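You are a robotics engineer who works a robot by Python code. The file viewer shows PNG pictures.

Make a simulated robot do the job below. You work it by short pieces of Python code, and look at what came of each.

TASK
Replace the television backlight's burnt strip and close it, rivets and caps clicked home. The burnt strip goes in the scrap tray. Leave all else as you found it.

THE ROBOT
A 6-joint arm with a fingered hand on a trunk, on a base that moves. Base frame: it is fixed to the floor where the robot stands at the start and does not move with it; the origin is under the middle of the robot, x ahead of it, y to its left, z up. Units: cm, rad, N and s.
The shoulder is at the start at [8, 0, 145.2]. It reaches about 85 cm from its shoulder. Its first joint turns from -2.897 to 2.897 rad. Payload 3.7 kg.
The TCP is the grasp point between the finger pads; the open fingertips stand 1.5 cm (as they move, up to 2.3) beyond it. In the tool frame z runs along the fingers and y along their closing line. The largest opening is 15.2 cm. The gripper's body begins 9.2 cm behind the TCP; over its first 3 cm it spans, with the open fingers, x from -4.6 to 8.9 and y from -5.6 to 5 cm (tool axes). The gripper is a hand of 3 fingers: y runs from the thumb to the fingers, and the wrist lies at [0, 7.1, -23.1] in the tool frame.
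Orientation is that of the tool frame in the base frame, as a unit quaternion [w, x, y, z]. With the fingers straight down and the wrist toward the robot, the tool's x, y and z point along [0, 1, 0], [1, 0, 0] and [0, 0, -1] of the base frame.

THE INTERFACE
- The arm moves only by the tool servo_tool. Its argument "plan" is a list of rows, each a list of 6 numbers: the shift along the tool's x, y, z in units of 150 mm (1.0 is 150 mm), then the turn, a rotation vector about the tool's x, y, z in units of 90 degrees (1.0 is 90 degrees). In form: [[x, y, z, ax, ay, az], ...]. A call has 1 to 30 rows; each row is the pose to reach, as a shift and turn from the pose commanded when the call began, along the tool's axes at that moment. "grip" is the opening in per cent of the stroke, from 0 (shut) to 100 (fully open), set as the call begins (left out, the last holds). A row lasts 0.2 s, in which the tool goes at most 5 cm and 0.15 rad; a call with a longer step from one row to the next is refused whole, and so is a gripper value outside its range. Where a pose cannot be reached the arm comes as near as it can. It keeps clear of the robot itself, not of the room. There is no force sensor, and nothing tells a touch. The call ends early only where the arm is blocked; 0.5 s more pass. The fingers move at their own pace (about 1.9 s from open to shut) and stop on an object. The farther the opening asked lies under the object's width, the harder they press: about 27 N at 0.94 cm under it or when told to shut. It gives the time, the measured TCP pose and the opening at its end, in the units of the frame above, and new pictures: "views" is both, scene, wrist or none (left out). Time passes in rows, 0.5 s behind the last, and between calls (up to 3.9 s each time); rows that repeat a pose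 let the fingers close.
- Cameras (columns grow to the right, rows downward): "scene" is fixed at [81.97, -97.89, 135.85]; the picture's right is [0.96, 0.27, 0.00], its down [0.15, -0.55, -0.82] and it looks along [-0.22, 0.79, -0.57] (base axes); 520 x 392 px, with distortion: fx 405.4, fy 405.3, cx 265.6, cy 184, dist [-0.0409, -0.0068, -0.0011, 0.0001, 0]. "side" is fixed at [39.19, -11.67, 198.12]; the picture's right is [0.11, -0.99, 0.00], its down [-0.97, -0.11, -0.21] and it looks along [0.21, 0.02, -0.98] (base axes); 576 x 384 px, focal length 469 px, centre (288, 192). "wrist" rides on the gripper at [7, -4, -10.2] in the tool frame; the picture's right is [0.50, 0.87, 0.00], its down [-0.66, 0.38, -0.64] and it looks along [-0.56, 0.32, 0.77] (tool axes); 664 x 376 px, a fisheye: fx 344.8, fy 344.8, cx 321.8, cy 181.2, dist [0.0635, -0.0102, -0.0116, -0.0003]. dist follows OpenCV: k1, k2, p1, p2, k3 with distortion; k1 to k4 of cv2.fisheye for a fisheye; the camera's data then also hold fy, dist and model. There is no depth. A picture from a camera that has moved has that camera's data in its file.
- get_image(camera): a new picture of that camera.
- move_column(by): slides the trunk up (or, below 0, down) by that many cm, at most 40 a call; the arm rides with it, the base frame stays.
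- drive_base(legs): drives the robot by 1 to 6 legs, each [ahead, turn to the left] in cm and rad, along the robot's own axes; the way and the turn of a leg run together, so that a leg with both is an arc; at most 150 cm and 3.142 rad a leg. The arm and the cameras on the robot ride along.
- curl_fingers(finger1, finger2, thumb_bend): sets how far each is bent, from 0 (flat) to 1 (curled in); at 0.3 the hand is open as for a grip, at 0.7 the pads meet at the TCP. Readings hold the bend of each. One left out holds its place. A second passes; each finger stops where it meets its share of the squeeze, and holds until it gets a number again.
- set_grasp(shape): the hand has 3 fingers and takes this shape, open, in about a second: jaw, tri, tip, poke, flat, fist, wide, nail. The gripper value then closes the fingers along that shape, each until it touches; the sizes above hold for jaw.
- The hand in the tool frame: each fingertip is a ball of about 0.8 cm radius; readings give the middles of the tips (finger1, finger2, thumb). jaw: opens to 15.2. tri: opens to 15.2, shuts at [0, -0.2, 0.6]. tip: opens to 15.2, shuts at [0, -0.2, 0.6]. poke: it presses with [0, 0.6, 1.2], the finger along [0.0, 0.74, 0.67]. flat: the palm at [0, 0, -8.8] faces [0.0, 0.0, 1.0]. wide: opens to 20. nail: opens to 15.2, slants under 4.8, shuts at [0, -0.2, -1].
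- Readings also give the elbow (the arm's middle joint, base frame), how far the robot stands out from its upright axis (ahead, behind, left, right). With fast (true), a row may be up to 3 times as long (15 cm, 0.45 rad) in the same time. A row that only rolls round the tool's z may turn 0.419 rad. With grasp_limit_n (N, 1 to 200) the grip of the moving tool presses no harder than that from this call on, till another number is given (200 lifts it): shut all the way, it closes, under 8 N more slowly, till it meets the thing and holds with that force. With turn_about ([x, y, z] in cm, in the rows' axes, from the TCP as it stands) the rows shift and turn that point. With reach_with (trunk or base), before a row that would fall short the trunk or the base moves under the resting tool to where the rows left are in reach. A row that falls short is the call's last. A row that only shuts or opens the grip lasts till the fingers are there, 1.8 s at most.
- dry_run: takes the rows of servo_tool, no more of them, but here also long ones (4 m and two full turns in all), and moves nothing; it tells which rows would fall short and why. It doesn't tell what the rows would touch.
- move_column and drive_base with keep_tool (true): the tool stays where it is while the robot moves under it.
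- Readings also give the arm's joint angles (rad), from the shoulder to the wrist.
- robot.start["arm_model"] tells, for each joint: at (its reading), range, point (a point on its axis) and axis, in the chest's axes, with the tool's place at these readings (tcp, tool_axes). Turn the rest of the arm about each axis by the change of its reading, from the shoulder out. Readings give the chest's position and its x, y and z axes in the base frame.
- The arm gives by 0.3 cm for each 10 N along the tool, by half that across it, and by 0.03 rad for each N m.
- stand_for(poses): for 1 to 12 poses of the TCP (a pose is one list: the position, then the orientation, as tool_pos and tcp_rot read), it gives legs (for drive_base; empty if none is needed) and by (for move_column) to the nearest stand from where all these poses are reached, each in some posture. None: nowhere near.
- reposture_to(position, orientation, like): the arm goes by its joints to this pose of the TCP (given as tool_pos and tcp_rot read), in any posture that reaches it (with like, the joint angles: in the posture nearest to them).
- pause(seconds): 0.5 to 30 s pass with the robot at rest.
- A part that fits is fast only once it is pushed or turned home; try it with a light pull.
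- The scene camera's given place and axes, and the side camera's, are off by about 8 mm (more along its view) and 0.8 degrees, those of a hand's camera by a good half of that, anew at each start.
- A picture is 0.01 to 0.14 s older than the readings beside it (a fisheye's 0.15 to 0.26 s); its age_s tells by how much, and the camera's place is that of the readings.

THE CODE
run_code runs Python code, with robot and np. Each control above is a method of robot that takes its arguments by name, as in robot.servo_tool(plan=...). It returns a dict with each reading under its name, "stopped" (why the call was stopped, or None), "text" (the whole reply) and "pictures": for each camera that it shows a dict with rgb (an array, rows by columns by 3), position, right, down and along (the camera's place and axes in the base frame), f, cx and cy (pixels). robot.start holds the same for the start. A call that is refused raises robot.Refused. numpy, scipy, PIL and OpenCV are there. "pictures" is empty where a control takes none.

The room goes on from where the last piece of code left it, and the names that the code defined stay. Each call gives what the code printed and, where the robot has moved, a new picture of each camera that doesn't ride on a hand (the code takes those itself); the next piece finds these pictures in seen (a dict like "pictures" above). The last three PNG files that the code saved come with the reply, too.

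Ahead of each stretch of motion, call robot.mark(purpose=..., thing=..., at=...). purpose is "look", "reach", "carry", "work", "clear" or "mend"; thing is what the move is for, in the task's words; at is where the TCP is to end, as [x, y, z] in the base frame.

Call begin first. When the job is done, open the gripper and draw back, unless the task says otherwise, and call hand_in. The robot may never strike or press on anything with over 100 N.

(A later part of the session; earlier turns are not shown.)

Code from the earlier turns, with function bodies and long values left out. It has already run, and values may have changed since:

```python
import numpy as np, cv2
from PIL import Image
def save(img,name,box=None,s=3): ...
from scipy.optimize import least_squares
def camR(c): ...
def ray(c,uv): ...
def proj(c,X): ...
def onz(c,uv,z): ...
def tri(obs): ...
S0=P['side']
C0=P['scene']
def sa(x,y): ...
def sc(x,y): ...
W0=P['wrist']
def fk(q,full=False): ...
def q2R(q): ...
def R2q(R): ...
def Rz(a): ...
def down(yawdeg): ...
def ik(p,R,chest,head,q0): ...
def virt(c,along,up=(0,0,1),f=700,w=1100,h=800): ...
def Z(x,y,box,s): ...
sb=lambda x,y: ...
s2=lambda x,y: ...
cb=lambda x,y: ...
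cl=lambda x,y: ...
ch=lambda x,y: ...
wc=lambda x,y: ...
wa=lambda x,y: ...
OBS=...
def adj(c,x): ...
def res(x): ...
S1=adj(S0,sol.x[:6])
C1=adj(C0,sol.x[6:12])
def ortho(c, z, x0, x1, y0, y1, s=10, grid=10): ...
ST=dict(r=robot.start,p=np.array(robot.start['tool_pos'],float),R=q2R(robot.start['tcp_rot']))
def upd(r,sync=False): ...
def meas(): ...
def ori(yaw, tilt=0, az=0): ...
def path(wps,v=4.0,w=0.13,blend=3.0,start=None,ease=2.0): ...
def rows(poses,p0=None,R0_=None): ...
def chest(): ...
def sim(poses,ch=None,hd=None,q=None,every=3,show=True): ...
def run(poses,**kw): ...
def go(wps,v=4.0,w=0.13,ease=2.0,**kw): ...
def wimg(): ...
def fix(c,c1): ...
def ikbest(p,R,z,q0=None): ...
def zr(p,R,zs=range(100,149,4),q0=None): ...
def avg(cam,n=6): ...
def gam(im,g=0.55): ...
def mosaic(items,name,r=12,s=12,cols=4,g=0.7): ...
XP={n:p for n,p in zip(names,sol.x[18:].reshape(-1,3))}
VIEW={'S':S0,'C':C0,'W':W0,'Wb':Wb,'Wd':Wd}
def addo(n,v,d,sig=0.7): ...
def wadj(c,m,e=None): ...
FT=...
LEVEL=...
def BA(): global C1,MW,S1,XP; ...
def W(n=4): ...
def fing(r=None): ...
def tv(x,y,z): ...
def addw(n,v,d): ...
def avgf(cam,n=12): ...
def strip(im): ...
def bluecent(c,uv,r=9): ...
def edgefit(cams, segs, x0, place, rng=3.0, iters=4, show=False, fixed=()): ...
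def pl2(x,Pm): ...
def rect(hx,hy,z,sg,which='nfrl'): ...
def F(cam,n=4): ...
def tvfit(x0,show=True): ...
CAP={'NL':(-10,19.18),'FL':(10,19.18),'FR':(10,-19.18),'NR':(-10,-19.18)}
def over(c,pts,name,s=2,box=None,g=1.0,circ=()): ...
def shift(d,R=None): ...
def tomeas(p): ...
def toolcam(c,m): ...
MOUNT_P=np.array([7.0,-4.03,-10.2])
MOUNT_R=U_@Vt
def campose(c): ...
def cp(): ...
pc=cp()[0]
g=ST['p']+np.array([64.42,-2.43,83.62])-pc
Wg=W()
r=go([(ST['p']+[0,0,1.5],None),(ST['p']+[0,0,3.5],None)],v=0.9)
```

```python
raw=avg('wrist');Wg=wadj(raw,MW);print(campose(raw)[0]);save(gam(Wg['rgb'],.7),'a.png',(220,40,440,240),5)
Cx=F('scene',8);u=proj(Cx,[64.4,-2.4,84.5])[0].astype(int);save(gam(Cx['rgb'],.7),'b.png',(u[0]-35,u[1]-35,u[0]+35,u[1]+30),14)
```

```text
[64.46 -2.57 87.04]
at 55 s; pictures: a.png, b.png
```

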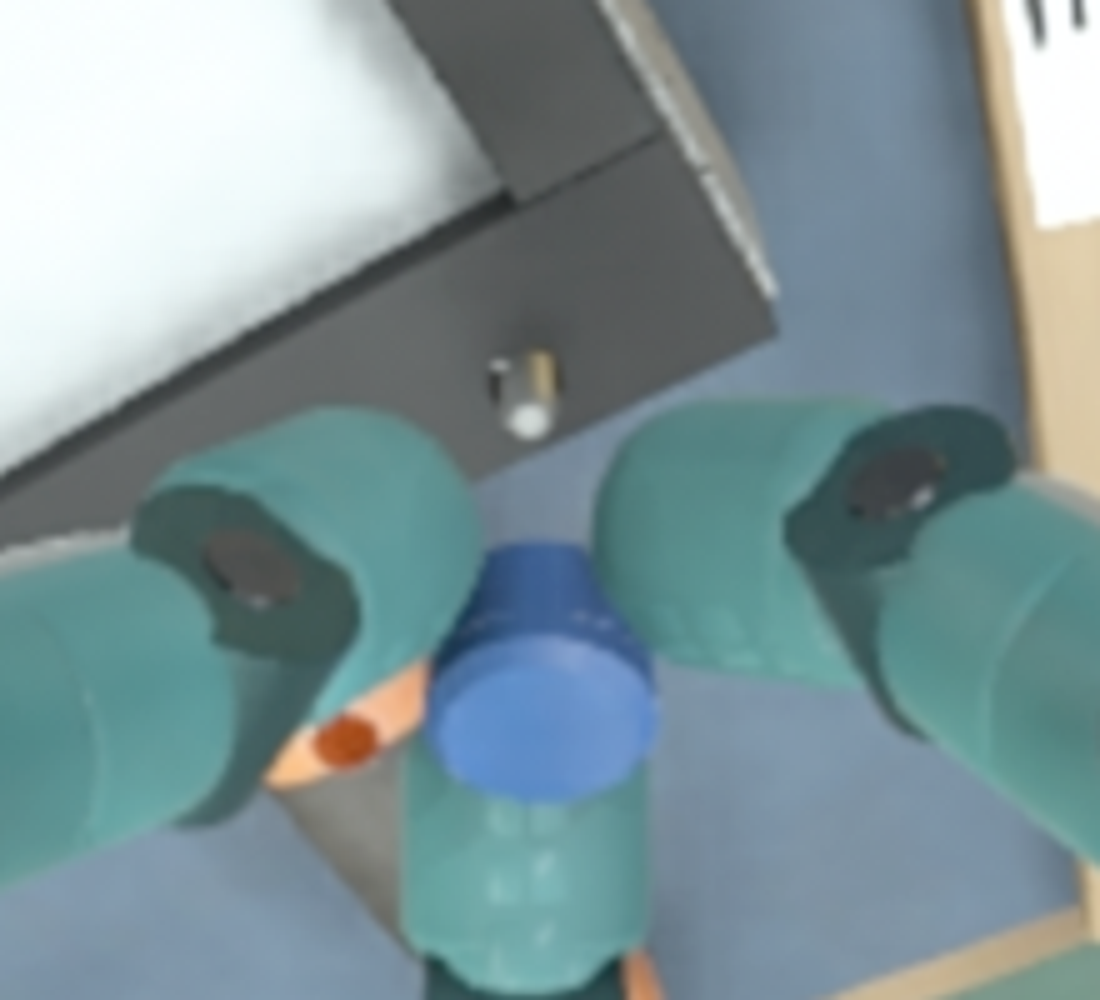

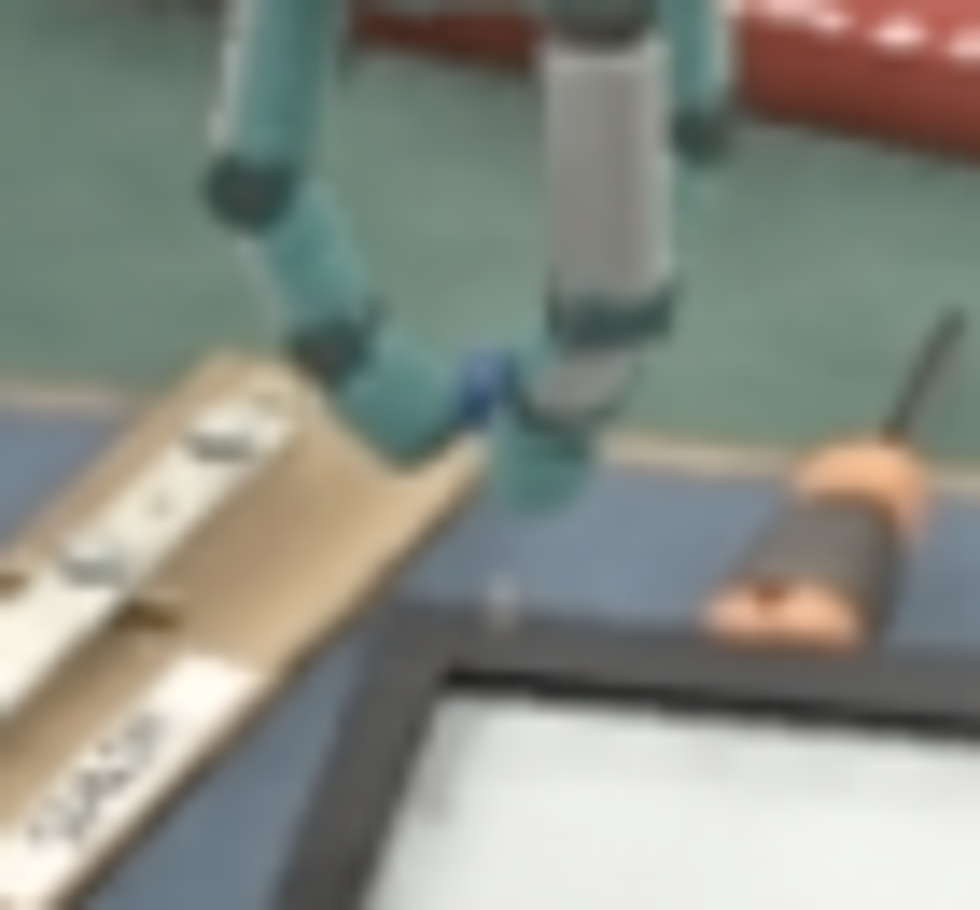

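```python
print('post NL',onz(Wg,[(325.1,123.7)],82.6),onz(Wg,[(324,115)],81.8))
def resync():
    p=(meas()[0]+cp()[0])/2;e=p-ST['p'];ST['p']=p;print('resync',e)
resync()
PARK={'NL':np.array([76,19,0]),'NR':np.array([76.5,12,0]),'FL':np.array([82,7.5,0]),'FR':np.array([81.5,15.5,0])}
ZTAB=77.8
ps=path([(PARK['NL']+[0,0,90.8],down(170))],v=4,w=0.13);q,e=sim(ps)
zr(PARK['NL']+[0,0,79.5],down(170));zr(PARK['FL']+[0,0,79.5],down(172));zr(tv(10,19.18,83.5),down(168));zr(tv(-10,-19.18,83.5),down(125))
for t in (12,14,16,18): print(t,end=' ');zr(tv(10,-19.18,83.5),ori(138,t,-26),zs=range(100,125,2))
```

```text
post NL [[64.61 -2.24 82.6 ]] [[64.63 -2.31 81.8 ]]
resync [-0.01 -0.2  -0.16]
0 [64.8 -1.9 87.1] q [-0.66  0.56  1.75 -0.74 -1.97 -2.25] e0.00 dq0.02 el [40. -3. 95.] wr [ 61.   4. 110.]
3 [69.4  6.6 88.6] q [-0.78  0.71  1.5  -0.63 -1.79 -2.32] e0.00 dq0.10 el [43.  1. 99.] wr [ 64.  11. 112.]
6 [74.4 16.1 90.3] q [-0.87  0.94  1.07 -0.49 -1.5  -2.42] e0.00 dq0.17 el [ 46.   5. 105.] wr [ 68.  18. 113.]
8 [76.  19.  90.8] q [-0.89  1.05  0.87 -0.45 -1.37 -2.45] e0.00 dq0.06 el [ 47.   7. 108.] wr [ 69.  20. 114.]
[76.  19.  79.5] z 100 120 q [-0.89  1.21  0.93 -0.44 -1.58 -2.55] [-0.89  1.01  0.6  -0.5  -1.11 -2.31] elbow [49.  8. 91.]
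[82.   7.5 79.5] z 100 120 q [-0.66  1.23  0.88 -0.29 -1.47 -2.75] [-0.66  1.06  0.51 -0.36 -0.95 -2.56] elbow [52.  1. 92.]
[84.38 -1.71 83.5 ] z 100 124 q [-0.5   1.33  0.81 -0.24 -1.48 -2.83] [-0.5   1.09  0.42 -0.31 -0.88 -2.65] elbow [54. -4. 95.]
[ 65.78 -40.78  83.5 ] z 100 140 q [ 0.21  1.06  1.51 -0.28 -1.91 -2.91] [ 0.21  0.65  0.73 -0.38 -0.76 -2.54] elbow [ 47. -26.  86.]
12 [ 85.77 -40.05  83.5 ] z 104 104 q [ 0.06  1.48  0.24 -0.29 -0.85 -2.69] [ 0.06  1.48  0.24 -0.29 -0.85 -2.69] elbow [ 52. -23. 104.]
14 [ 85.77 -40.05  83.5 ] z 100 112 q [ 0.06  1.42  0.5  -0.26 -1.02 -2.75] [ 0.06  1.27  0.39 -0.32 -0.77 -2.66] elbow [ 52. -23.  98.]
16 [ 85.77 -40.05  83.5 ] z 100 116 q [ 0.06  1.35  0.65 -0.26 -1.06 -2.77] [ 0.06  1.2   0.38 -0.37 -0.66 -2.6 ] elbow [ 52. -23.  96.]
18 [ 85.77 -40.05  83.5 ] z 100 118 q [ 0.06  1.3   0.75 -0.26 -1.08 -2.77] [ 0.06  1.14  0.43 -0.4  -0.62 -2.57] elbow [ 52. -23.  94.]
at 55 s; pictures: none, as the robot has not moved
```

```python
def check(ps,tol=0.05):
    q,e=sim(ps,show=False)
    if e>tol: sim(ps);raise Exception('out of reach %.2f'%e)
    return ps
robot.mark(purpose="carry",thing="near left cap",at=(PARK['NL']+[0,0,79.55]).tolist())
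run(check(path([(PARK['NL']+[0,0,92.5],down(170))],v=4,w=0.13)))
r=upd(robot.move_column(by=-11),True);print(r['tool_pos'],r['chest position'],cp()[0])
ST['R']=down(170);resync()
r=go([(PARK['NL']+[0,0,79.65],down(170))],v=1.0);fing();print(cp()[0],r['chest axes'])
Wg=W();save(gam(Wg['rgb'],.8),'a.png',(220,80,440,260),4)
```

```text
t 57.5 at [75.86 19.1  92.4 ] err [-0.14  0.1  -0.1 ] rot 0.004 gap 1.45 q [-0.89  1.06  0.9  -0.45 -1.42 -2.47]
[75.88, 19.07, 81.4] [12.84, -6.94, 111.31] [75.84 19.11 81.32]
resync [-0.02  0.02 -0.04]
t 60.7 at [76.11 18.71 79.5 ] err [ 0.11 -0.29 -0.15] rot 0.004 gap 1.45 q [-0.89  1.04  0.88 -0.45 -1.37 -2.46]
bend [0.67, 0.67, 0.67] tips tool [[1.25, 0.74, 0.54], [-1.2, 0.68, 0.51], [-0.03, -1.35, 0.46]] 
 world [[75.17, 17.6, 78.96], [75.65, 20.01, 78.99], [77.45, 18.51, 79.04]]
[76.15 18.9  79.51] [[0.9431, -0.3324, 0.0], [0.3324, 0.9431, -0.0002], [0.0001, 0.0002, 1.0]]
at 61 s; pictures: scene, side, a.png
```

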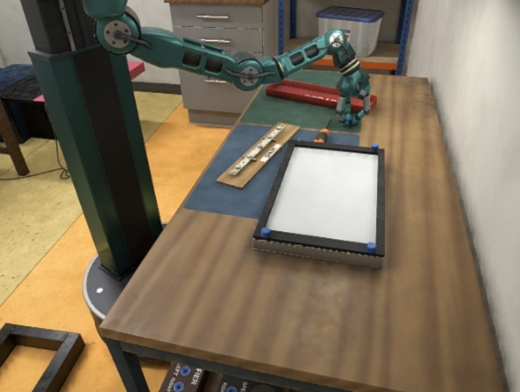

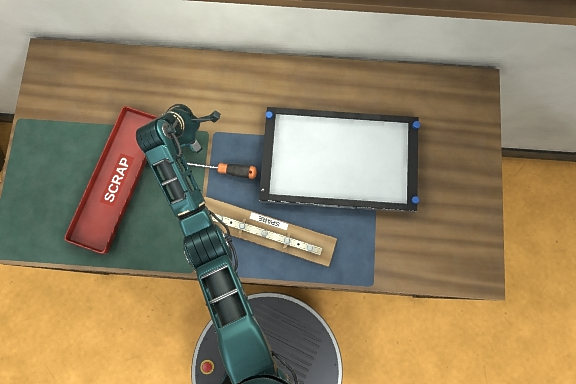

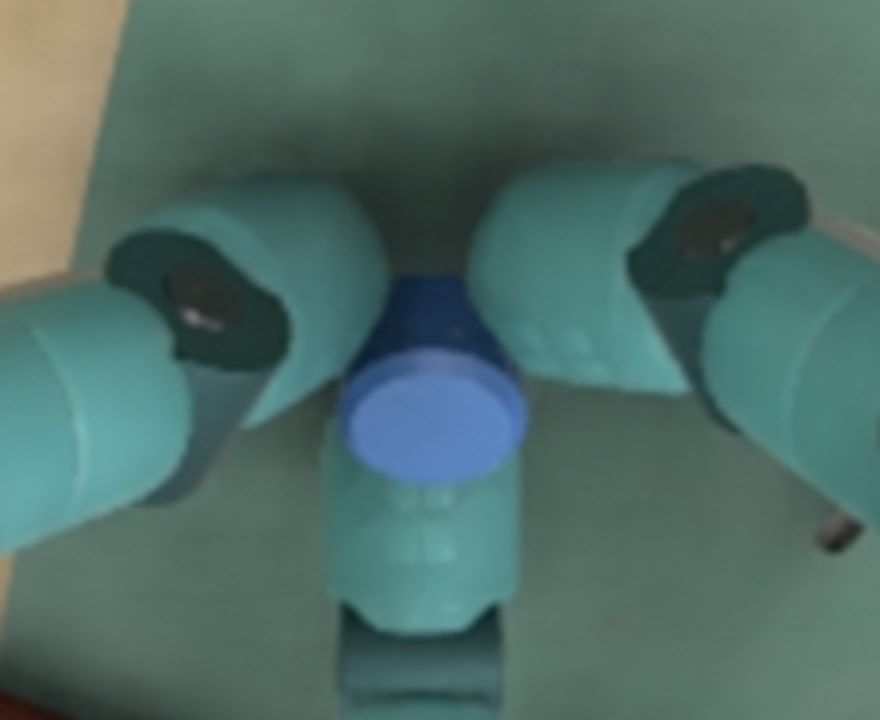

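```python
def hold(n=2,**kw): return run([(ST['p'].copy(),ST['R'].copy())]*n,**kw)
robot.mark(purpose="clear",thing="near left cap",at=(PARK['NL']+[0,0,84]).tolist())
r=hold(2,grip=22);fing()
Wg=W();save(gam(Wg['rgb'],.8),'a.png',(220,80,440,260),4)
h=tv(*CAP['FL'],85.6)
robot.mark(purpose="reach",thing="far left cap",at=tv(*CAP['FL'],83.55).tolist())
run(check(path([(ST['p']+[0,0,4],None),(ST['p']+[2,-5,7],None),(h+[-0.5,2,1],down(168)),(h,None)],v=3.5)));fing()
```

```text
t 62.1 at [75.99 18.86 79.57] err [-0.01 -0.14 -0.08] rot 0.004 gap 3.32 q [-0.89  1.04  0.88 -0.45 -1.37 -2.46]
bend [0.61, 0.61, 0.62] tips tool [[2.2, 1.19, 0.62], [-2.24, 1.3, 0.69], [0.02, -2.46, 0.6]] 
 world [[74.44, 16.89, 78.95], [75.09, 21.29, 78.88], [78.41, 18.42, 78.97]]
t 64.4 at [84.32 -1.94 85.59] err [-0.06 -0.23 -0.01] rot 0.003 gap 3.32 q [-0.5   1.16  0.85 -0.24 -1.35 -2.8 ]
bend [0.61, 0.61, 0.62] tips tool [[2.2, 1.19, 0.62], [-2.2, 1.18, 0.53], [0.02, -2.46, 0.6]] 
 world [[82.7, -3.84, 84.96], [83.62, 0.46, 85.07], [86.72, -2.47, 84.99]]
at 64 s; pictures: scene, side, a.png
```

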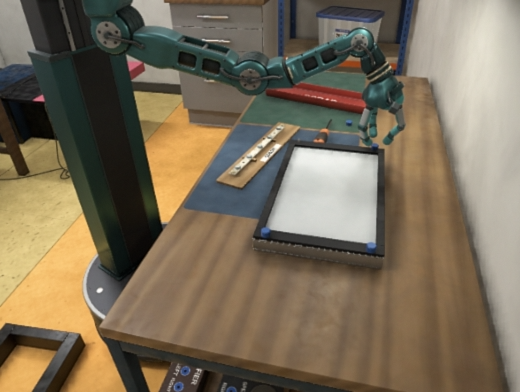

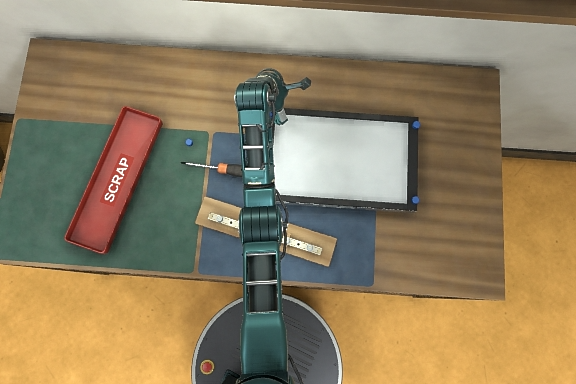

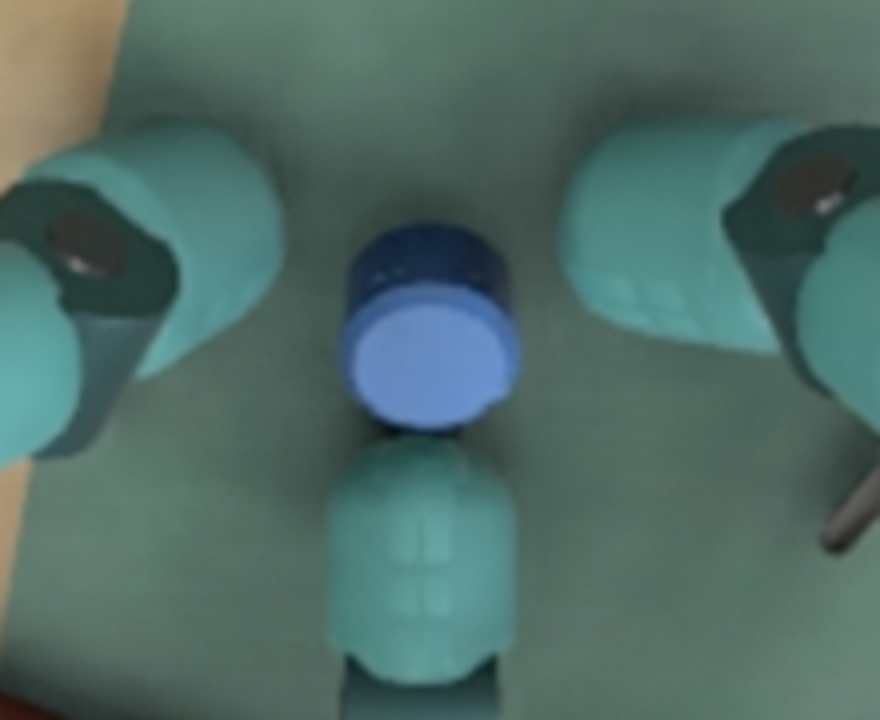

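```python
def WW(n=4):
    raw=avg('wrist',n);c=wadj(raw,MW);c['cp'],c['cR']=campose(raw);c['raw']=raw;return c
def capfit(c,X0,show='a.png',rt=0.88,rb=0.85,h=1.25):
    # upright cap on a known level: fit xy to the blue outline
    X0=np.array(X0,float);u=proj(c,X0)[0];x0,y0=int(u[0]-55),int(u[1]-60);x0=max(x0,0);y0=max(y0,0)
    t=c['rgb'][y0:y0+110,x0:x0+110].astype(np.float32);t=cv2.resize(t,None,fx=4,fy=4,interpolation=cv2.INTER_CUBIC)
    m=((t[...,2]-t[...,1])/(t[...,2]+t[...,1]+10)>0.125)&((t[...,2]-t[...,0])/(t[...,2]+t[...,0]+10)>0.24)
    n,lab,st,ce=cv2.connectedComponentsWithStats(m.astype(np.uint8));k=1+st[1:,4].argmax();m=lab==k
    cnt=max(cv2.findContours(m.astype(np.uint8),0,1)[0],key=len)[:,0].astype(float);cnt=(cnt+.5)/4-.5+[x0,y0]
    a=np.linspace(0,2*np.pi,36,endpoint=False);ci=np.c_[np.cos(a),np.sin(a),0*a]
    def hull(x):
        X=np.array([x[0],x[1],X0[2]]);Pp=np.r_[X+0.75*ci,X+rt*ci-[0,0,.13],X+rt*ci-[0,0,.25],X+rb*ci-[0,0,h]]
        return cv2.convexHull(proj(c,Pp).astype(np.float32))
    def f(x):
        H=hull(x);return np.array([cv2.pointPolygonTest(H,(float(q[0]),float(q[1])),True) for q in cnt[::6]])
    s0=onz(c,[cnt.mean(0)],X0[2]-0.6)[0]
    s=least_squares(f,s0[:2],loss='cauchy',f_scale=0.5,diff_step=1e-4);X=np.array([s.x[0],s.x[1],X0[2]])
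    if show:
        im=gam(np.clip(t,0,255),.8);im=cv2.resize(im,None,fx=1.5,fy=1.5)
        cv2.polylines(im,[((hull(s.x)[:,0]-[x0,y0]+.5)*6).astype(np.int32)],True,(255,255,0),1);Image.fromarray(im).save(show)
    print('cap',X,'med',np.median(np.abs(f(s.x))).round(2),'rel hand',X-c['cp'])
    return X
Wg=WW();X=capfit(Wg,tv(*CAP['FL'],83.07));print(Wg['cp'],meas()[0],ST['p'])
save(seen['side']['rgb'],'b.png',(150,90,300,200),5)
```

```text
cap [84.46 -2.05 83.07] med 0.31 rel hand [ 0.06 -0.38 -2.52]
[84.4  -1.66 85.59] [84.32 -1.94 85.59] [84.38 -1.71 85.6 ]
at 64 s; pictures: a.png, b.png
```

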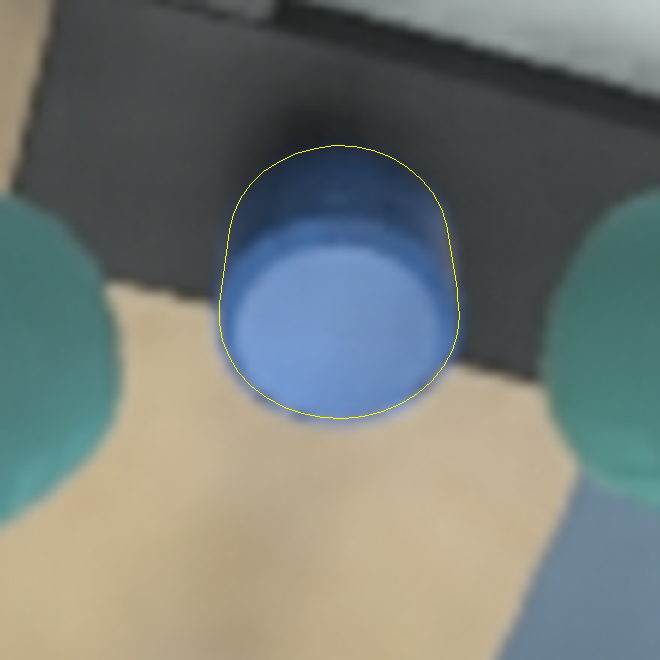

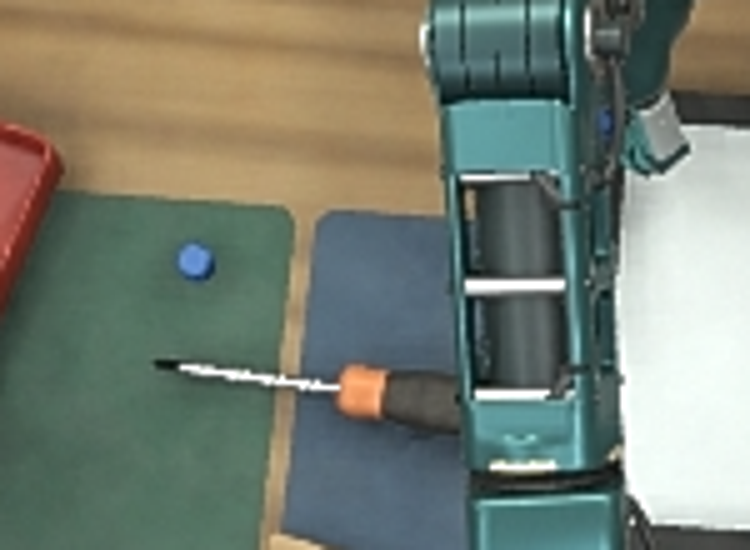

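```python
g=np.array([ST['p'][0]+0.06,ST['p'][1]-0.40,83.58])
r=go([(g+[0,0,1.2],None),(g,None)],v=1.0);print(cp()[0])
Wa_=WW(2)
r=hold(4,grip=0);fing();print(cp()[0],r['chest axes'])
Wg=WW();save(np.hstack([gam(Wa_['rgb'][80:260,220:440],.8),gam(Wg['rgb'][80:260,220:440],.8)]),'a.png',None,3)
```

```text
t 65.4 at [84.47 -2.37 83.63] err [ 0.03 -0.26  0.05] rot 0.003 gap 3.32 q [-0.49  1.13  0.84 -0.24 -1.31 -2.8 ]
[84.59 -2.3  83.62]
t 67.3 at [84.46 -2.45 83.52] err [ 0.02 -0.34 -0.06] rot 0.003 gap 1.05 q [-0.49  1.13  0.84 -0.24 -1.31 -2.8 ]
bend [0.7, 0.64, 0.69] tips tool [[0.83, 0.51, 0.47], [-1.79, 1.05, 0.57], [-0.08, -1.08, 0.63]] 
 world [[83.79, -3.15, 83.05], [83.81, -0.48, 82.95], [85.53, -2.6, 82.89]]
[84.54 -2.38 83.6 ] [[0.943, -0.3327, -0.0005], [0.3327, 0.943, 0.0002], [0.0004, -0.0003, 1.0]]
at 67 s; pictures: scene, side, a.png
```

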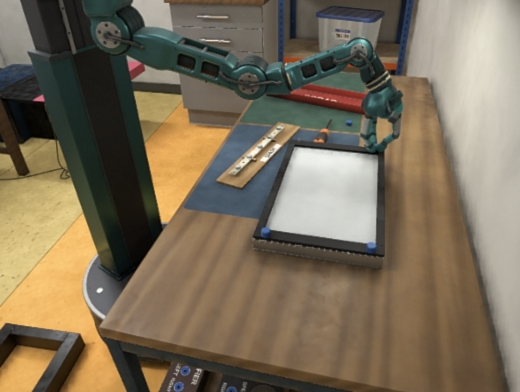

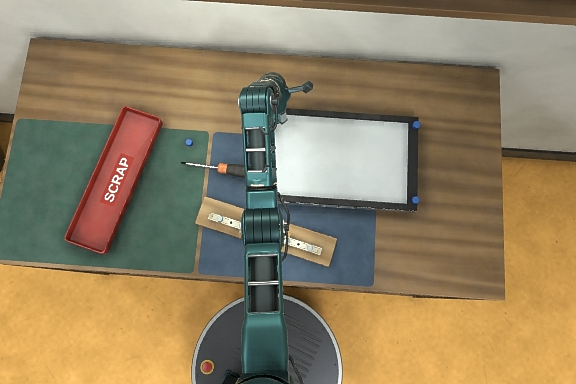

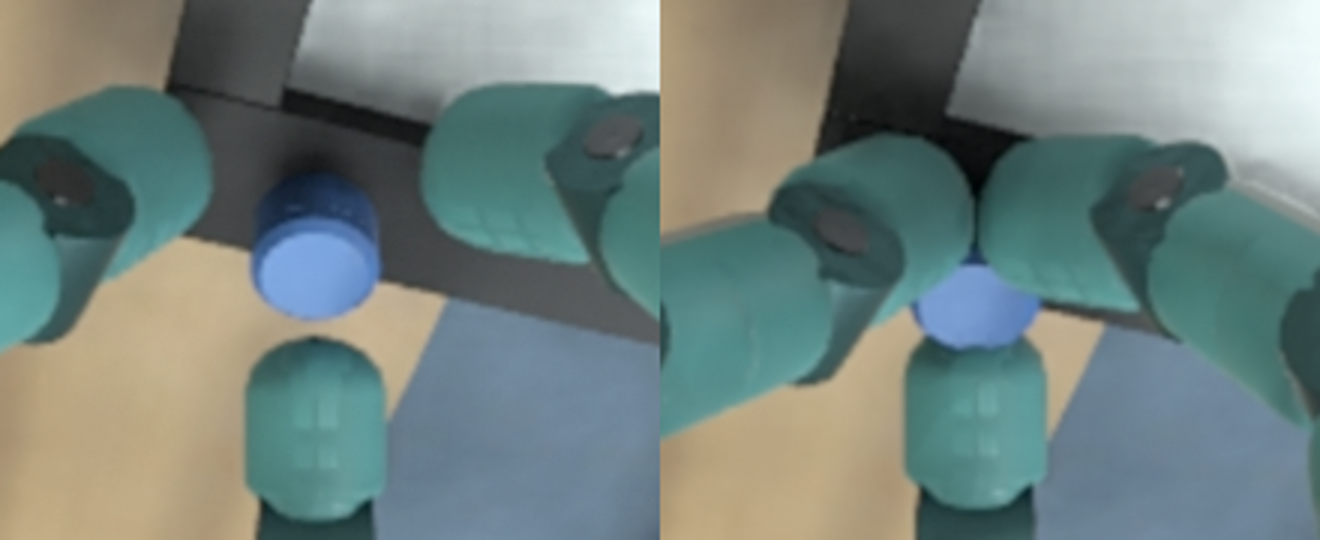

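```python
def centre(r=None):
    f=np.array((r or ST['r'])['fingertips']);a,b,c=f[:,:2]
    x=np.linalg.solve(2*np.array([b-a,c-a]),[b@b-a@a,c@c-a@a]);return x,np.linalg.norm(a-x)
robot.mark(purpose="work",thing="pull the far left cap",at=(ST['p']+[0,0,2.2]).tolist())
r=go([(ST['p']+[0,0.1,2.2],None)],v=0.7);fing();print(centre())
Wg=WW();save(gam(Wg['rgb'][60:260,220:440],.8),'a.png',None,4)
```

```text
t 68.8 at [84.63 -2.12 85.67] err [ 0.19 -0.11 -0.11] rot 0.002 gap 1.04 q [-0.49  1.16  0.85 -0.24 -1.35 -2.8 ]
bend [0.7, 0.63, 0.69] tips tool [[0.73, 0.32, 0.49], [-1.91, 1.1, 0.62], [-0.05, -0.69, 0.54]] 
 world [[84.17, -2.77, 85.18], [83.95, -0.02, 85.05], [85.32, -2.21, 85.13]]
(array([-0.63,  0.57]), np.float64(1.3845674674680644))
at 69 s; pictures: scene, side, a.png
```

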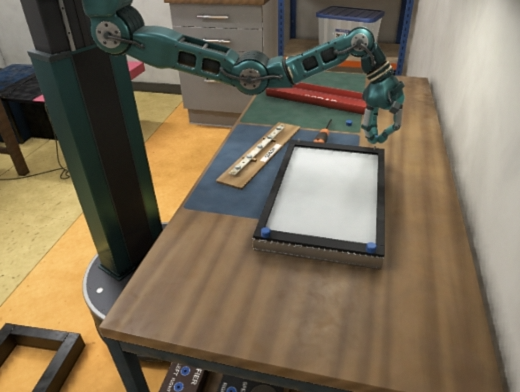

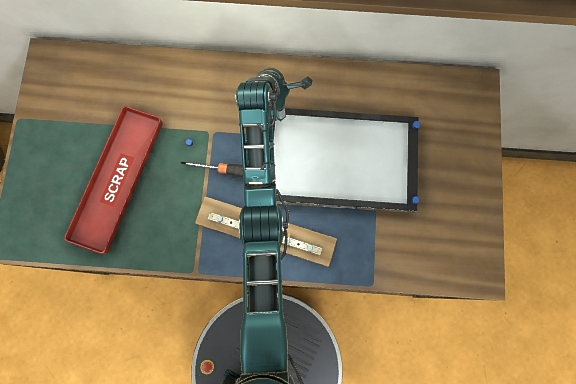

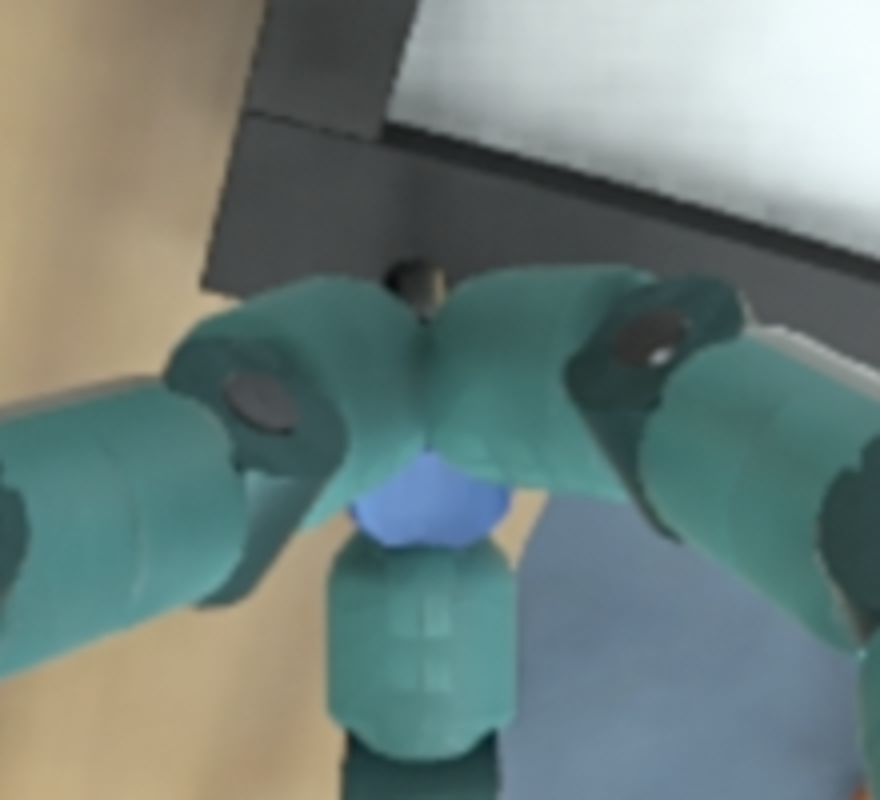

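```python
robot.mark(purpose="carry",thing="far left cap",at=(PARK['FL']+[0,-0.7,79.55]).tolist())
d=PARK['FL']+[0.2,-0.7,0]
run(check(path([(d+[0.5,-2,85.6],None),(d+[0,0,83],None),(d+[0,0,79.55],None)],v=2.5)));fing();print(cp()[0],ST['r']['chest axes'])
robot.mark(purpose="clear",thing="far left cap",at=(d+[0,0,85]).tolist())
r=hold(2,grip=24);fing()
Wg=WW();X=capfit(Wg,PARK['FL']+[0,0,79.07])
```

```text
t 70.9 at [82.24  6.69 79.74] err [ 0.04 -0.11  0.19] rot 0.003 gap 1.05 q [-0.65  1.08  0.8  -0.34 -1.26 -2.62]
bend [0.7, 0.63, 0.69] tips tool [[0.74, 0.38, 0.36], [-1.88, 1.05, 0.45], [-0.05, -0.69, 0.54]] 
 world [[81.71, 6.05, 79.38], [81.61, 8.75, 79.29], [82.93, 6.6, 79.2]]
[82.3   6.78 79.81] [[0.9431, -0.3325, 0.0004], [0.3325, 0.9431, 0.0001], [-0.0004, 0.0, 1.0]]
t 72.6 at [82.28  6.61 79.52] err [ 0.08 -0.19 -0.03] rot 0.003 gap 4.11 q [-0.65  1.08  0.8  -0.34 -1.26 -2.62]
bend [0.6, 0.56, 0.6] tips tool [[2.26, 1.35, 0.57], [-2.99, 1.7, 0.66], [-0.05, -2.62, 0.62]] 
 world [[80.49, 4.68, 78.94], [81.24, 9.89, 78.86], [84.85, 6.11, 78.9]]
cap [81.93  7.82 79.07] med 0.44 rel hand [-0.37  0.98 -0.56]
at 73 s; pictures: scene, side, a.png
```

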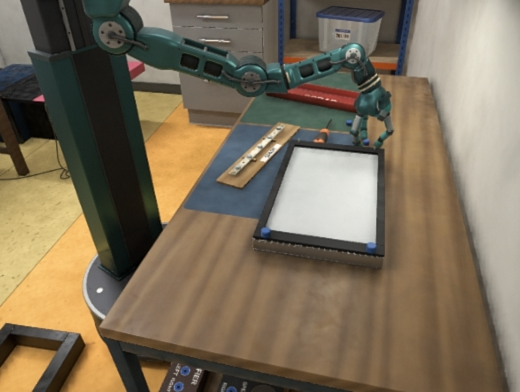

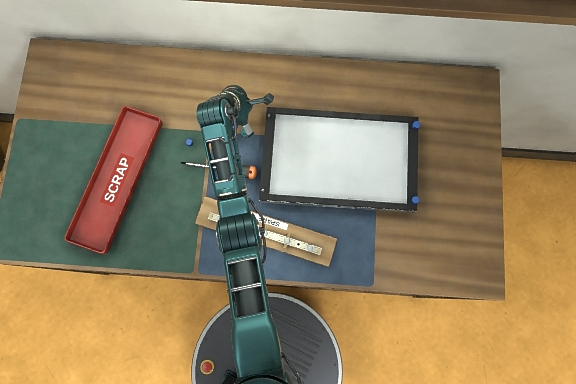

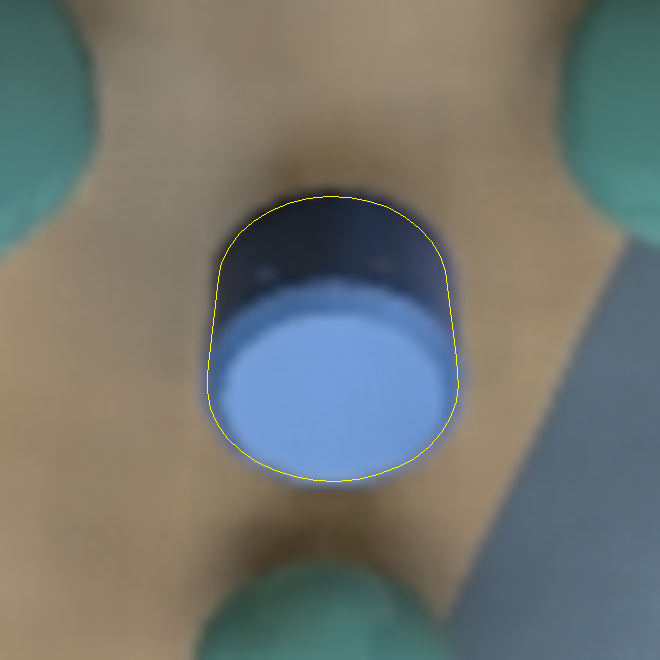

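```python
import inspect
def BA(zprior=(-0.57,0.03)):
    global S1,C1,MW,XP
    nm=list(OBS);wv=[k for k in VIEW if k[0]=='W'];nw=len(wv)
    def cs_(x):
        cs={'S':adj(S0,x[:6]),'C':adj(C0,x[6:12])}
        for i,k in enumerate(wv): cs[k]=wadj(VIEW[k],x[12:18],x[18+6*i:24+6*i])
        return cs
    def res(x,show=False):
        cs=cs_(x);X=x[18+6*nw:].reshape(-1,3);r=[]
        for k in cs:
            ii=[i for i,n in enumerate(nm) if k in OBS[n]]
            if not ii: continue
            e=proj(cs[k],X[ii])-np.array([OBS[nm[i]][k] for i in ii])
            if show: print(k,'rms %.2f'%np.sqrt((e**2).mean()),end='; ')
            r+=list(e.ravel()/0.5)
        for k,p,uv in FT: r+=list((proj(cs[k],p)[0]-uv)/1.5)
        for i,s in enumerate((1,1,.5)): r+=list(x[6*i:6*i+3]/(0.6*s))+list(x[6*i+3:6*i+6]/(0.01*s))
        for i in range(nw): r+=list(x[18+6*i:21+6*i]/0.07)+list(x[21+6*i:24+6*i]/0.0017)
        r.append((x[14]-zprior[0])/zprior[1])
        for k,p,uv,sg in HANDOBS: r+=list((proj(wadj(TC0,x[12:18]),p)[0]-uv)*np.array(sg))
        for g in LEVEL:
            zz=X[[nm.index(n) for n in g],2];r+=list((zz-zz.mean())/0.03)
        return np.array(r)
    X0=np.array([XP[n] for n in nm])
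    s=least_squares(res,np.r_[np.zeros(18+6*nw),X0.ravel()],loss='soft_l1',x_scale='jac')
    res(s.x,True);print(s.x[:18].reshape(3,6)*[1,1,1,57.3,57.3,57.3])
    S1=adj(S0,s.x[:6]);C1=adj(C0,s.x[6:12]);MW=s.x[12:18].copy()
    for n,p in zip(nm,s.x[18+6*nw:].reshape(-1,3)): XP[n]=p;print(n,p,end=' | ')
TC0=dict(W0);TC0['position']=MOUNT_P.copy();TC0['right'],TC0['down'],TC0['along']=MOUNT_R.T
HANDOBS=[('f2',np.array([-7.27,4.2,0.6]),(324.7,284),(2,0)),('f2',np.array([-1.2,0.7,0.6]),(325.2,190),(2,0)),('axis',np.array([0,0,0.6]),(326.0,160),(1,0))]
BA()
TC=wadj(TC0,MW);print('\n',TC['position'],proj(TC,[[0,0,0.6],[0,0,0.25],[-7.27,4.2,0.6]]))
ZT=XP['frNL'][2];ZCAP=XP['capNL'][2];ZTAB=ZT-4.0
SEG_S=rect(12.5,20,ZT,-1,'fr')+rect(10.9,17.6,ZT,1,'nl')+rect(10.9,17.6,ZT-.6,1,'fr')
SEG_C=rect(12.5,20,ZT,-1,'nl')+rect(10.9,17.6,ZT,1,'r')+rect(10.9,17.6,ZT-.6,1,'l')
o=tvfit([75.1,-21.3,np.radians(2.0)])
Wg=WW();X=capfit(Wg,PARK['FL']+[0,0,ZTAB+1.27],rt=.9)
```

```text
S rms 0.24; C rms 0.26; W rms 0.27; Wb rms 0.24; Wd rms 0.18; We rms 0.19; [[ 0.28 -0.1   0.43  0.13 -0.22 -0.22]
 [ 0.26  0.12 -0.61 -0.26  0.84 -0.08]
 [-0.07  0.09 -0.56  0.29 -0.34 -0.01]]
capNL [ 75.16 -11.06  83.35] | capFL [ 95.11 -10.41  83.35] | capFR [ 96.35 -48.74  83.36] | capNR [ 76.4  -49.4   83.35] | frNL [ 72.67 -10.39  82.07] | frFL [97.62 -9.53 82.08] | frFR [ 98.9  -49.45  82.08] | frNR [ 74.03 -50.29  82.08] | tabNR [ 43.75 -65.69  78.07] | tabFL [102.34  68.38  78.07] | cardA [61.86 12.78 78.84] | cardB [54.76 14.19 78.83] | cardC [ 47.32 -20.97  78.81] | cardD [ 54.53 -22.45  78.83] | hole1 [55.63  4.84 79.87] | hole2 [ 51.89 -12.78  79.87] | tip [70.35 20.42 78.76] | ampL [ 49.79 -54.09  48.56] | ampR [ 49.86 -58.    48.63] | spk [ 61.47 -55.78  48.53] | trayA [46.69 45.52 81.1 ] | trayB [44.83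 34.65 81.11] | trayC [81.04 26.23 81.11] | trayD [83.5  37.18 81.11] | inNL [ 74.36 -12.84  82.09] | 
 [  7.22  -4.23 -10.69] [[325.24 161.75]
 [325.27 166.97]
 [324.75 279.57]]
n 218 med 0.24
[ 75.14 -21.26] 1.86
n 127 med 0.24
[ 75.08 -21.27] 1.88
cap [81.98  7.77 79.34] med 0.52 rel hand [-0.32  0.93 -0.29]
at 73 s; pictures: a.png
```

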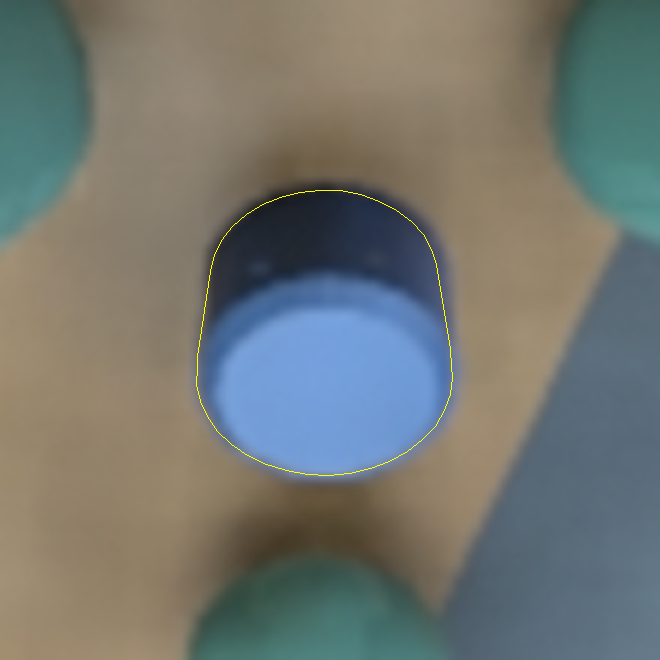

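```python
TV=dict(c=np.array([75.12,-21.27,0]),a=np.radians(1.87))
RFR=ori(145,15,-27)
PIN=np.array([0,0.855,0.6])
def tcp_for(X,R,off): return np.array(X,float)-R@off
gFR=tcp_for(tv(*CAP['FR'],ZT+0.92),RFR,PIN);print(gFR)
resync()
ps=path([(ST['p']+[0,0,4],None),(ST['p']+[0,-5,8.5],None),(gFR+[-1.5,5,4],RFR),(gFR+[0,0,2.2],None)],v=4)
q,e=sim(ps);sim(path([(gFR,None)],start=ps[-1]),q=q)
if e<0.05:
    robot.mark(purpose="reach",thing="far right cap",at=gFR.tolist())
    run(ps,grip=24);fing()
```

```text
[ 86.28 -40.52  83.79]
resync [ 0.09 -0.08  0.02]
0 [82.3  6.7 80.5] q [-0.65  1.09  0.8  -0.34 -1.28 -2.63] e0.00 dq0.02 el [51.  0. 99.] wr [ 75.   8. 104.]
3 [82.4  0.9 87.6] q [-0.56  1.12  1.02 -0.28 -1.48 -2.77] e0.00 dq0.08 el [ 52.  -3. 100.] wr [ 75.   3. 111.]
6 [ 83.1 -10.4  88. ] q [-0.38  1.05  1.17 -0.27 -1.48 -2.84] e0.00 dq0.06 el [52. -8. 97.] wr [ 75.  -7. 110.]
9 [ 83.9 -22.   87.9] q [-0.19  1.03  1.17 -0.24 -1.37 -2.87] e0.00 dq0.06 el [ 51. -14.  97.] wr [ 74. -17. 109.]
12 [ 84.7 -33.5  87.7] q [-0.02  1.09  0.99 -0.21 -1.16 -2.87] e0.00 dq0.08 el [ 51. -20.  99.] wr [ 74. -27. 108.]
15 [ 86.3 -40.5  86. ] q [ 0.08  1.29  0.46 -0.19 -0.81 -2.87] e0.00 dq0.13 el [ 51. -23. 105.] wr [ 75. -34. 106.]
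0 [ 86.3 -40.5  85.4] q [ 0.08  1.29  0.45 -0.19 -0.79 -2.87] e0.00 dq0.02 el [ 51. -23. 105.] wr [ 75. -34. 106.]
2 [ 86.3 -40.5  83.8] q [ 0.08  1.29  0.39 -0.2  -0.73 -2.85] e0.00 dq0.03 el [ 51. -23. 105.] wr [ 75. -34. 104.]
t 76.3 at [ 86.11 -40.64  86.1 ] err [-0.17 -0.12  0.11] rot 0.003 gap 3.8 q [ 0.08  1.28  0.49 -0.18 -0.83 -2.88]
bend [0.6, 0.6, 0.6] tips tool [[2.29, 1.37, 0.6], [-2.28, 1.3, 0.59], [-0.05, -2.62, 0.62]] 
 world [[83.86, -41.83, 85.09], [86.51, -38.11, 85.28], [88.35, -42.13, 86.17]]
at 76 s; pictures: scene, side
```

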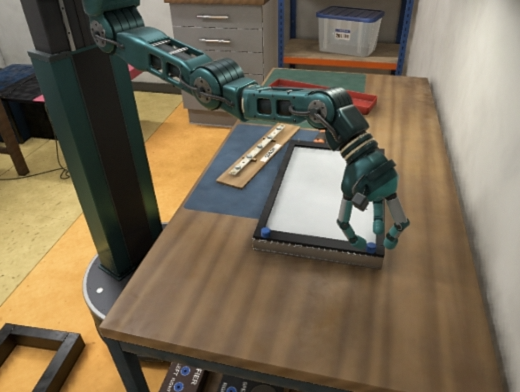

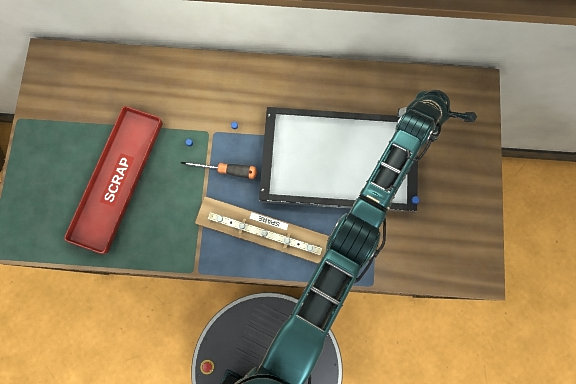

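```python
Wg=WW();X=capfit(Wg,tv(*CAP['FR'],ZCAP),rt=.9,rb=.88);print(Wg['cp'],meas()[0],ST['p'],tv(*CAP['FR'],ZCAP))
print('pinch point now',Wg['cp']+Wg['cR']@PIN)
save(Wg['rgb'],'b.png',None,1.5)
```

```text
cap [ 85.71 -40.17  83.35] med 0.49 rel hand [-0.47  0.34 -2.55]
[ 86.18 -40.51  85.9 ] [ 86.11 -40.64  86.1 ] [ 86.28 -40.52  85.99] [ 85.74 -40.11  83.35]
pinch point now [ 85.64 -40.11  85.1 ]
at 76 s; pictures: a.png, b.png
```

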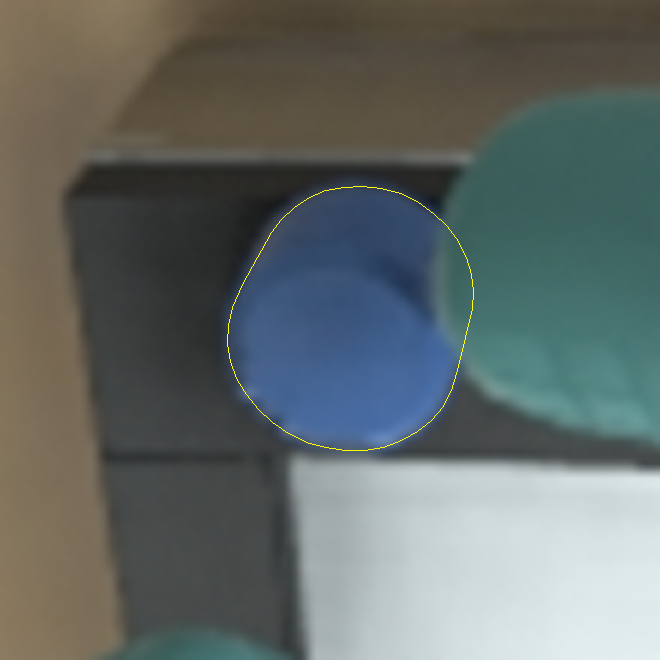

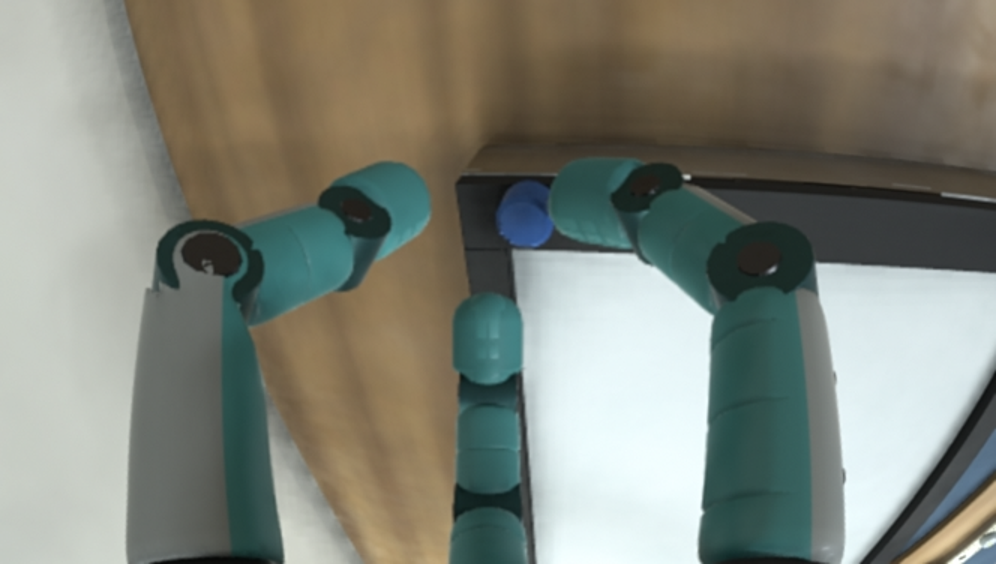

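```python
g=ST['p']+[0.07,-0.05,-2.18]
r=go([(g,None)],v=1.0);fing();print(cp()[0])
Wa_=WW(2)
r=upd(robot.curl_fingers(finger1=0.68,finger2=0.68));f=fing();print(r['tool_pos'],cp()[0],r['chest axes'],np.linalg.norm(f[0]-f[1]))
```

```text
t 77.8 at [ 86.31 -40.59  83.81] err [-0.04 -0.02  0.  ] rot 0.004 gap 3.8 q [ 0.08  1.29  0.38 -0.2  -0.73 -2.85]
bend [0.6, 0.6, 0.6] tips tool [[2.29, 1.37, 0.6], [-2.28, 1.3, 0.59], [-0.05, -2.62, 0.62]] 
 world [[84.06, -41.78, 82.81], [86.72, -38.06, 82.98], [88.55, -42.08, 83.88]]
[ 86.22 -40.63  83.79]
bend [0.64, 0.61, 0.6] tips tool [[1.51, 0.9, 0.85], [-1.9, 1.11, 1.03], [-0.05, -2.62, 0.62]] 
 world [[84.83, -41.47, 82.89], [86.63, -38.57, 82.79], [88.45, -42.11, 84.07]]
[86.2, -40.63, 84.0] [ 86.27 -40.53  84.09] [[0.9432, -0.3324, 0.0012], [0.3324, 0.9432, -0.0003], [-0.0011, 0.0007, 1.0]] 3.421198620366845
at 79 s; pictures: scene, side
```

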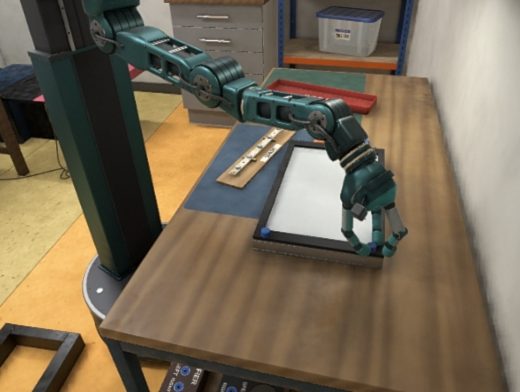

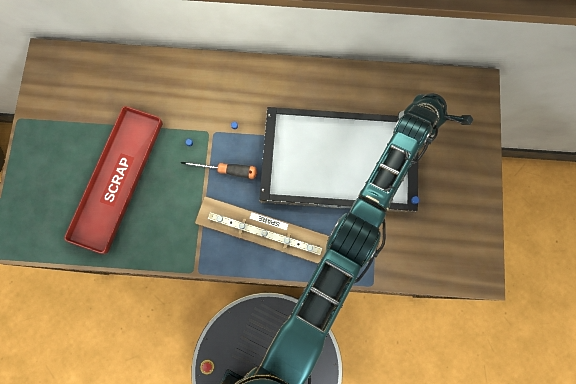

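```python
Wg=WW();save(np.hstack([gam(Wa_['rgb'][80:260,230:450],.8),gam(Wg['rgb'][80:260,230:450],.8)]),'a.png',None,3)
Cx=F('scene',8);u=proj(Cx,[85.7,-40.1,83.5])[0].astype(int);save(gam(Cx['rgb'],.7),'b.png',(u[0]-35,u[1]-35,u[0]+35,u[1]+25),12)
```

```text
at 79 s; pictures: a.png, b.png
```

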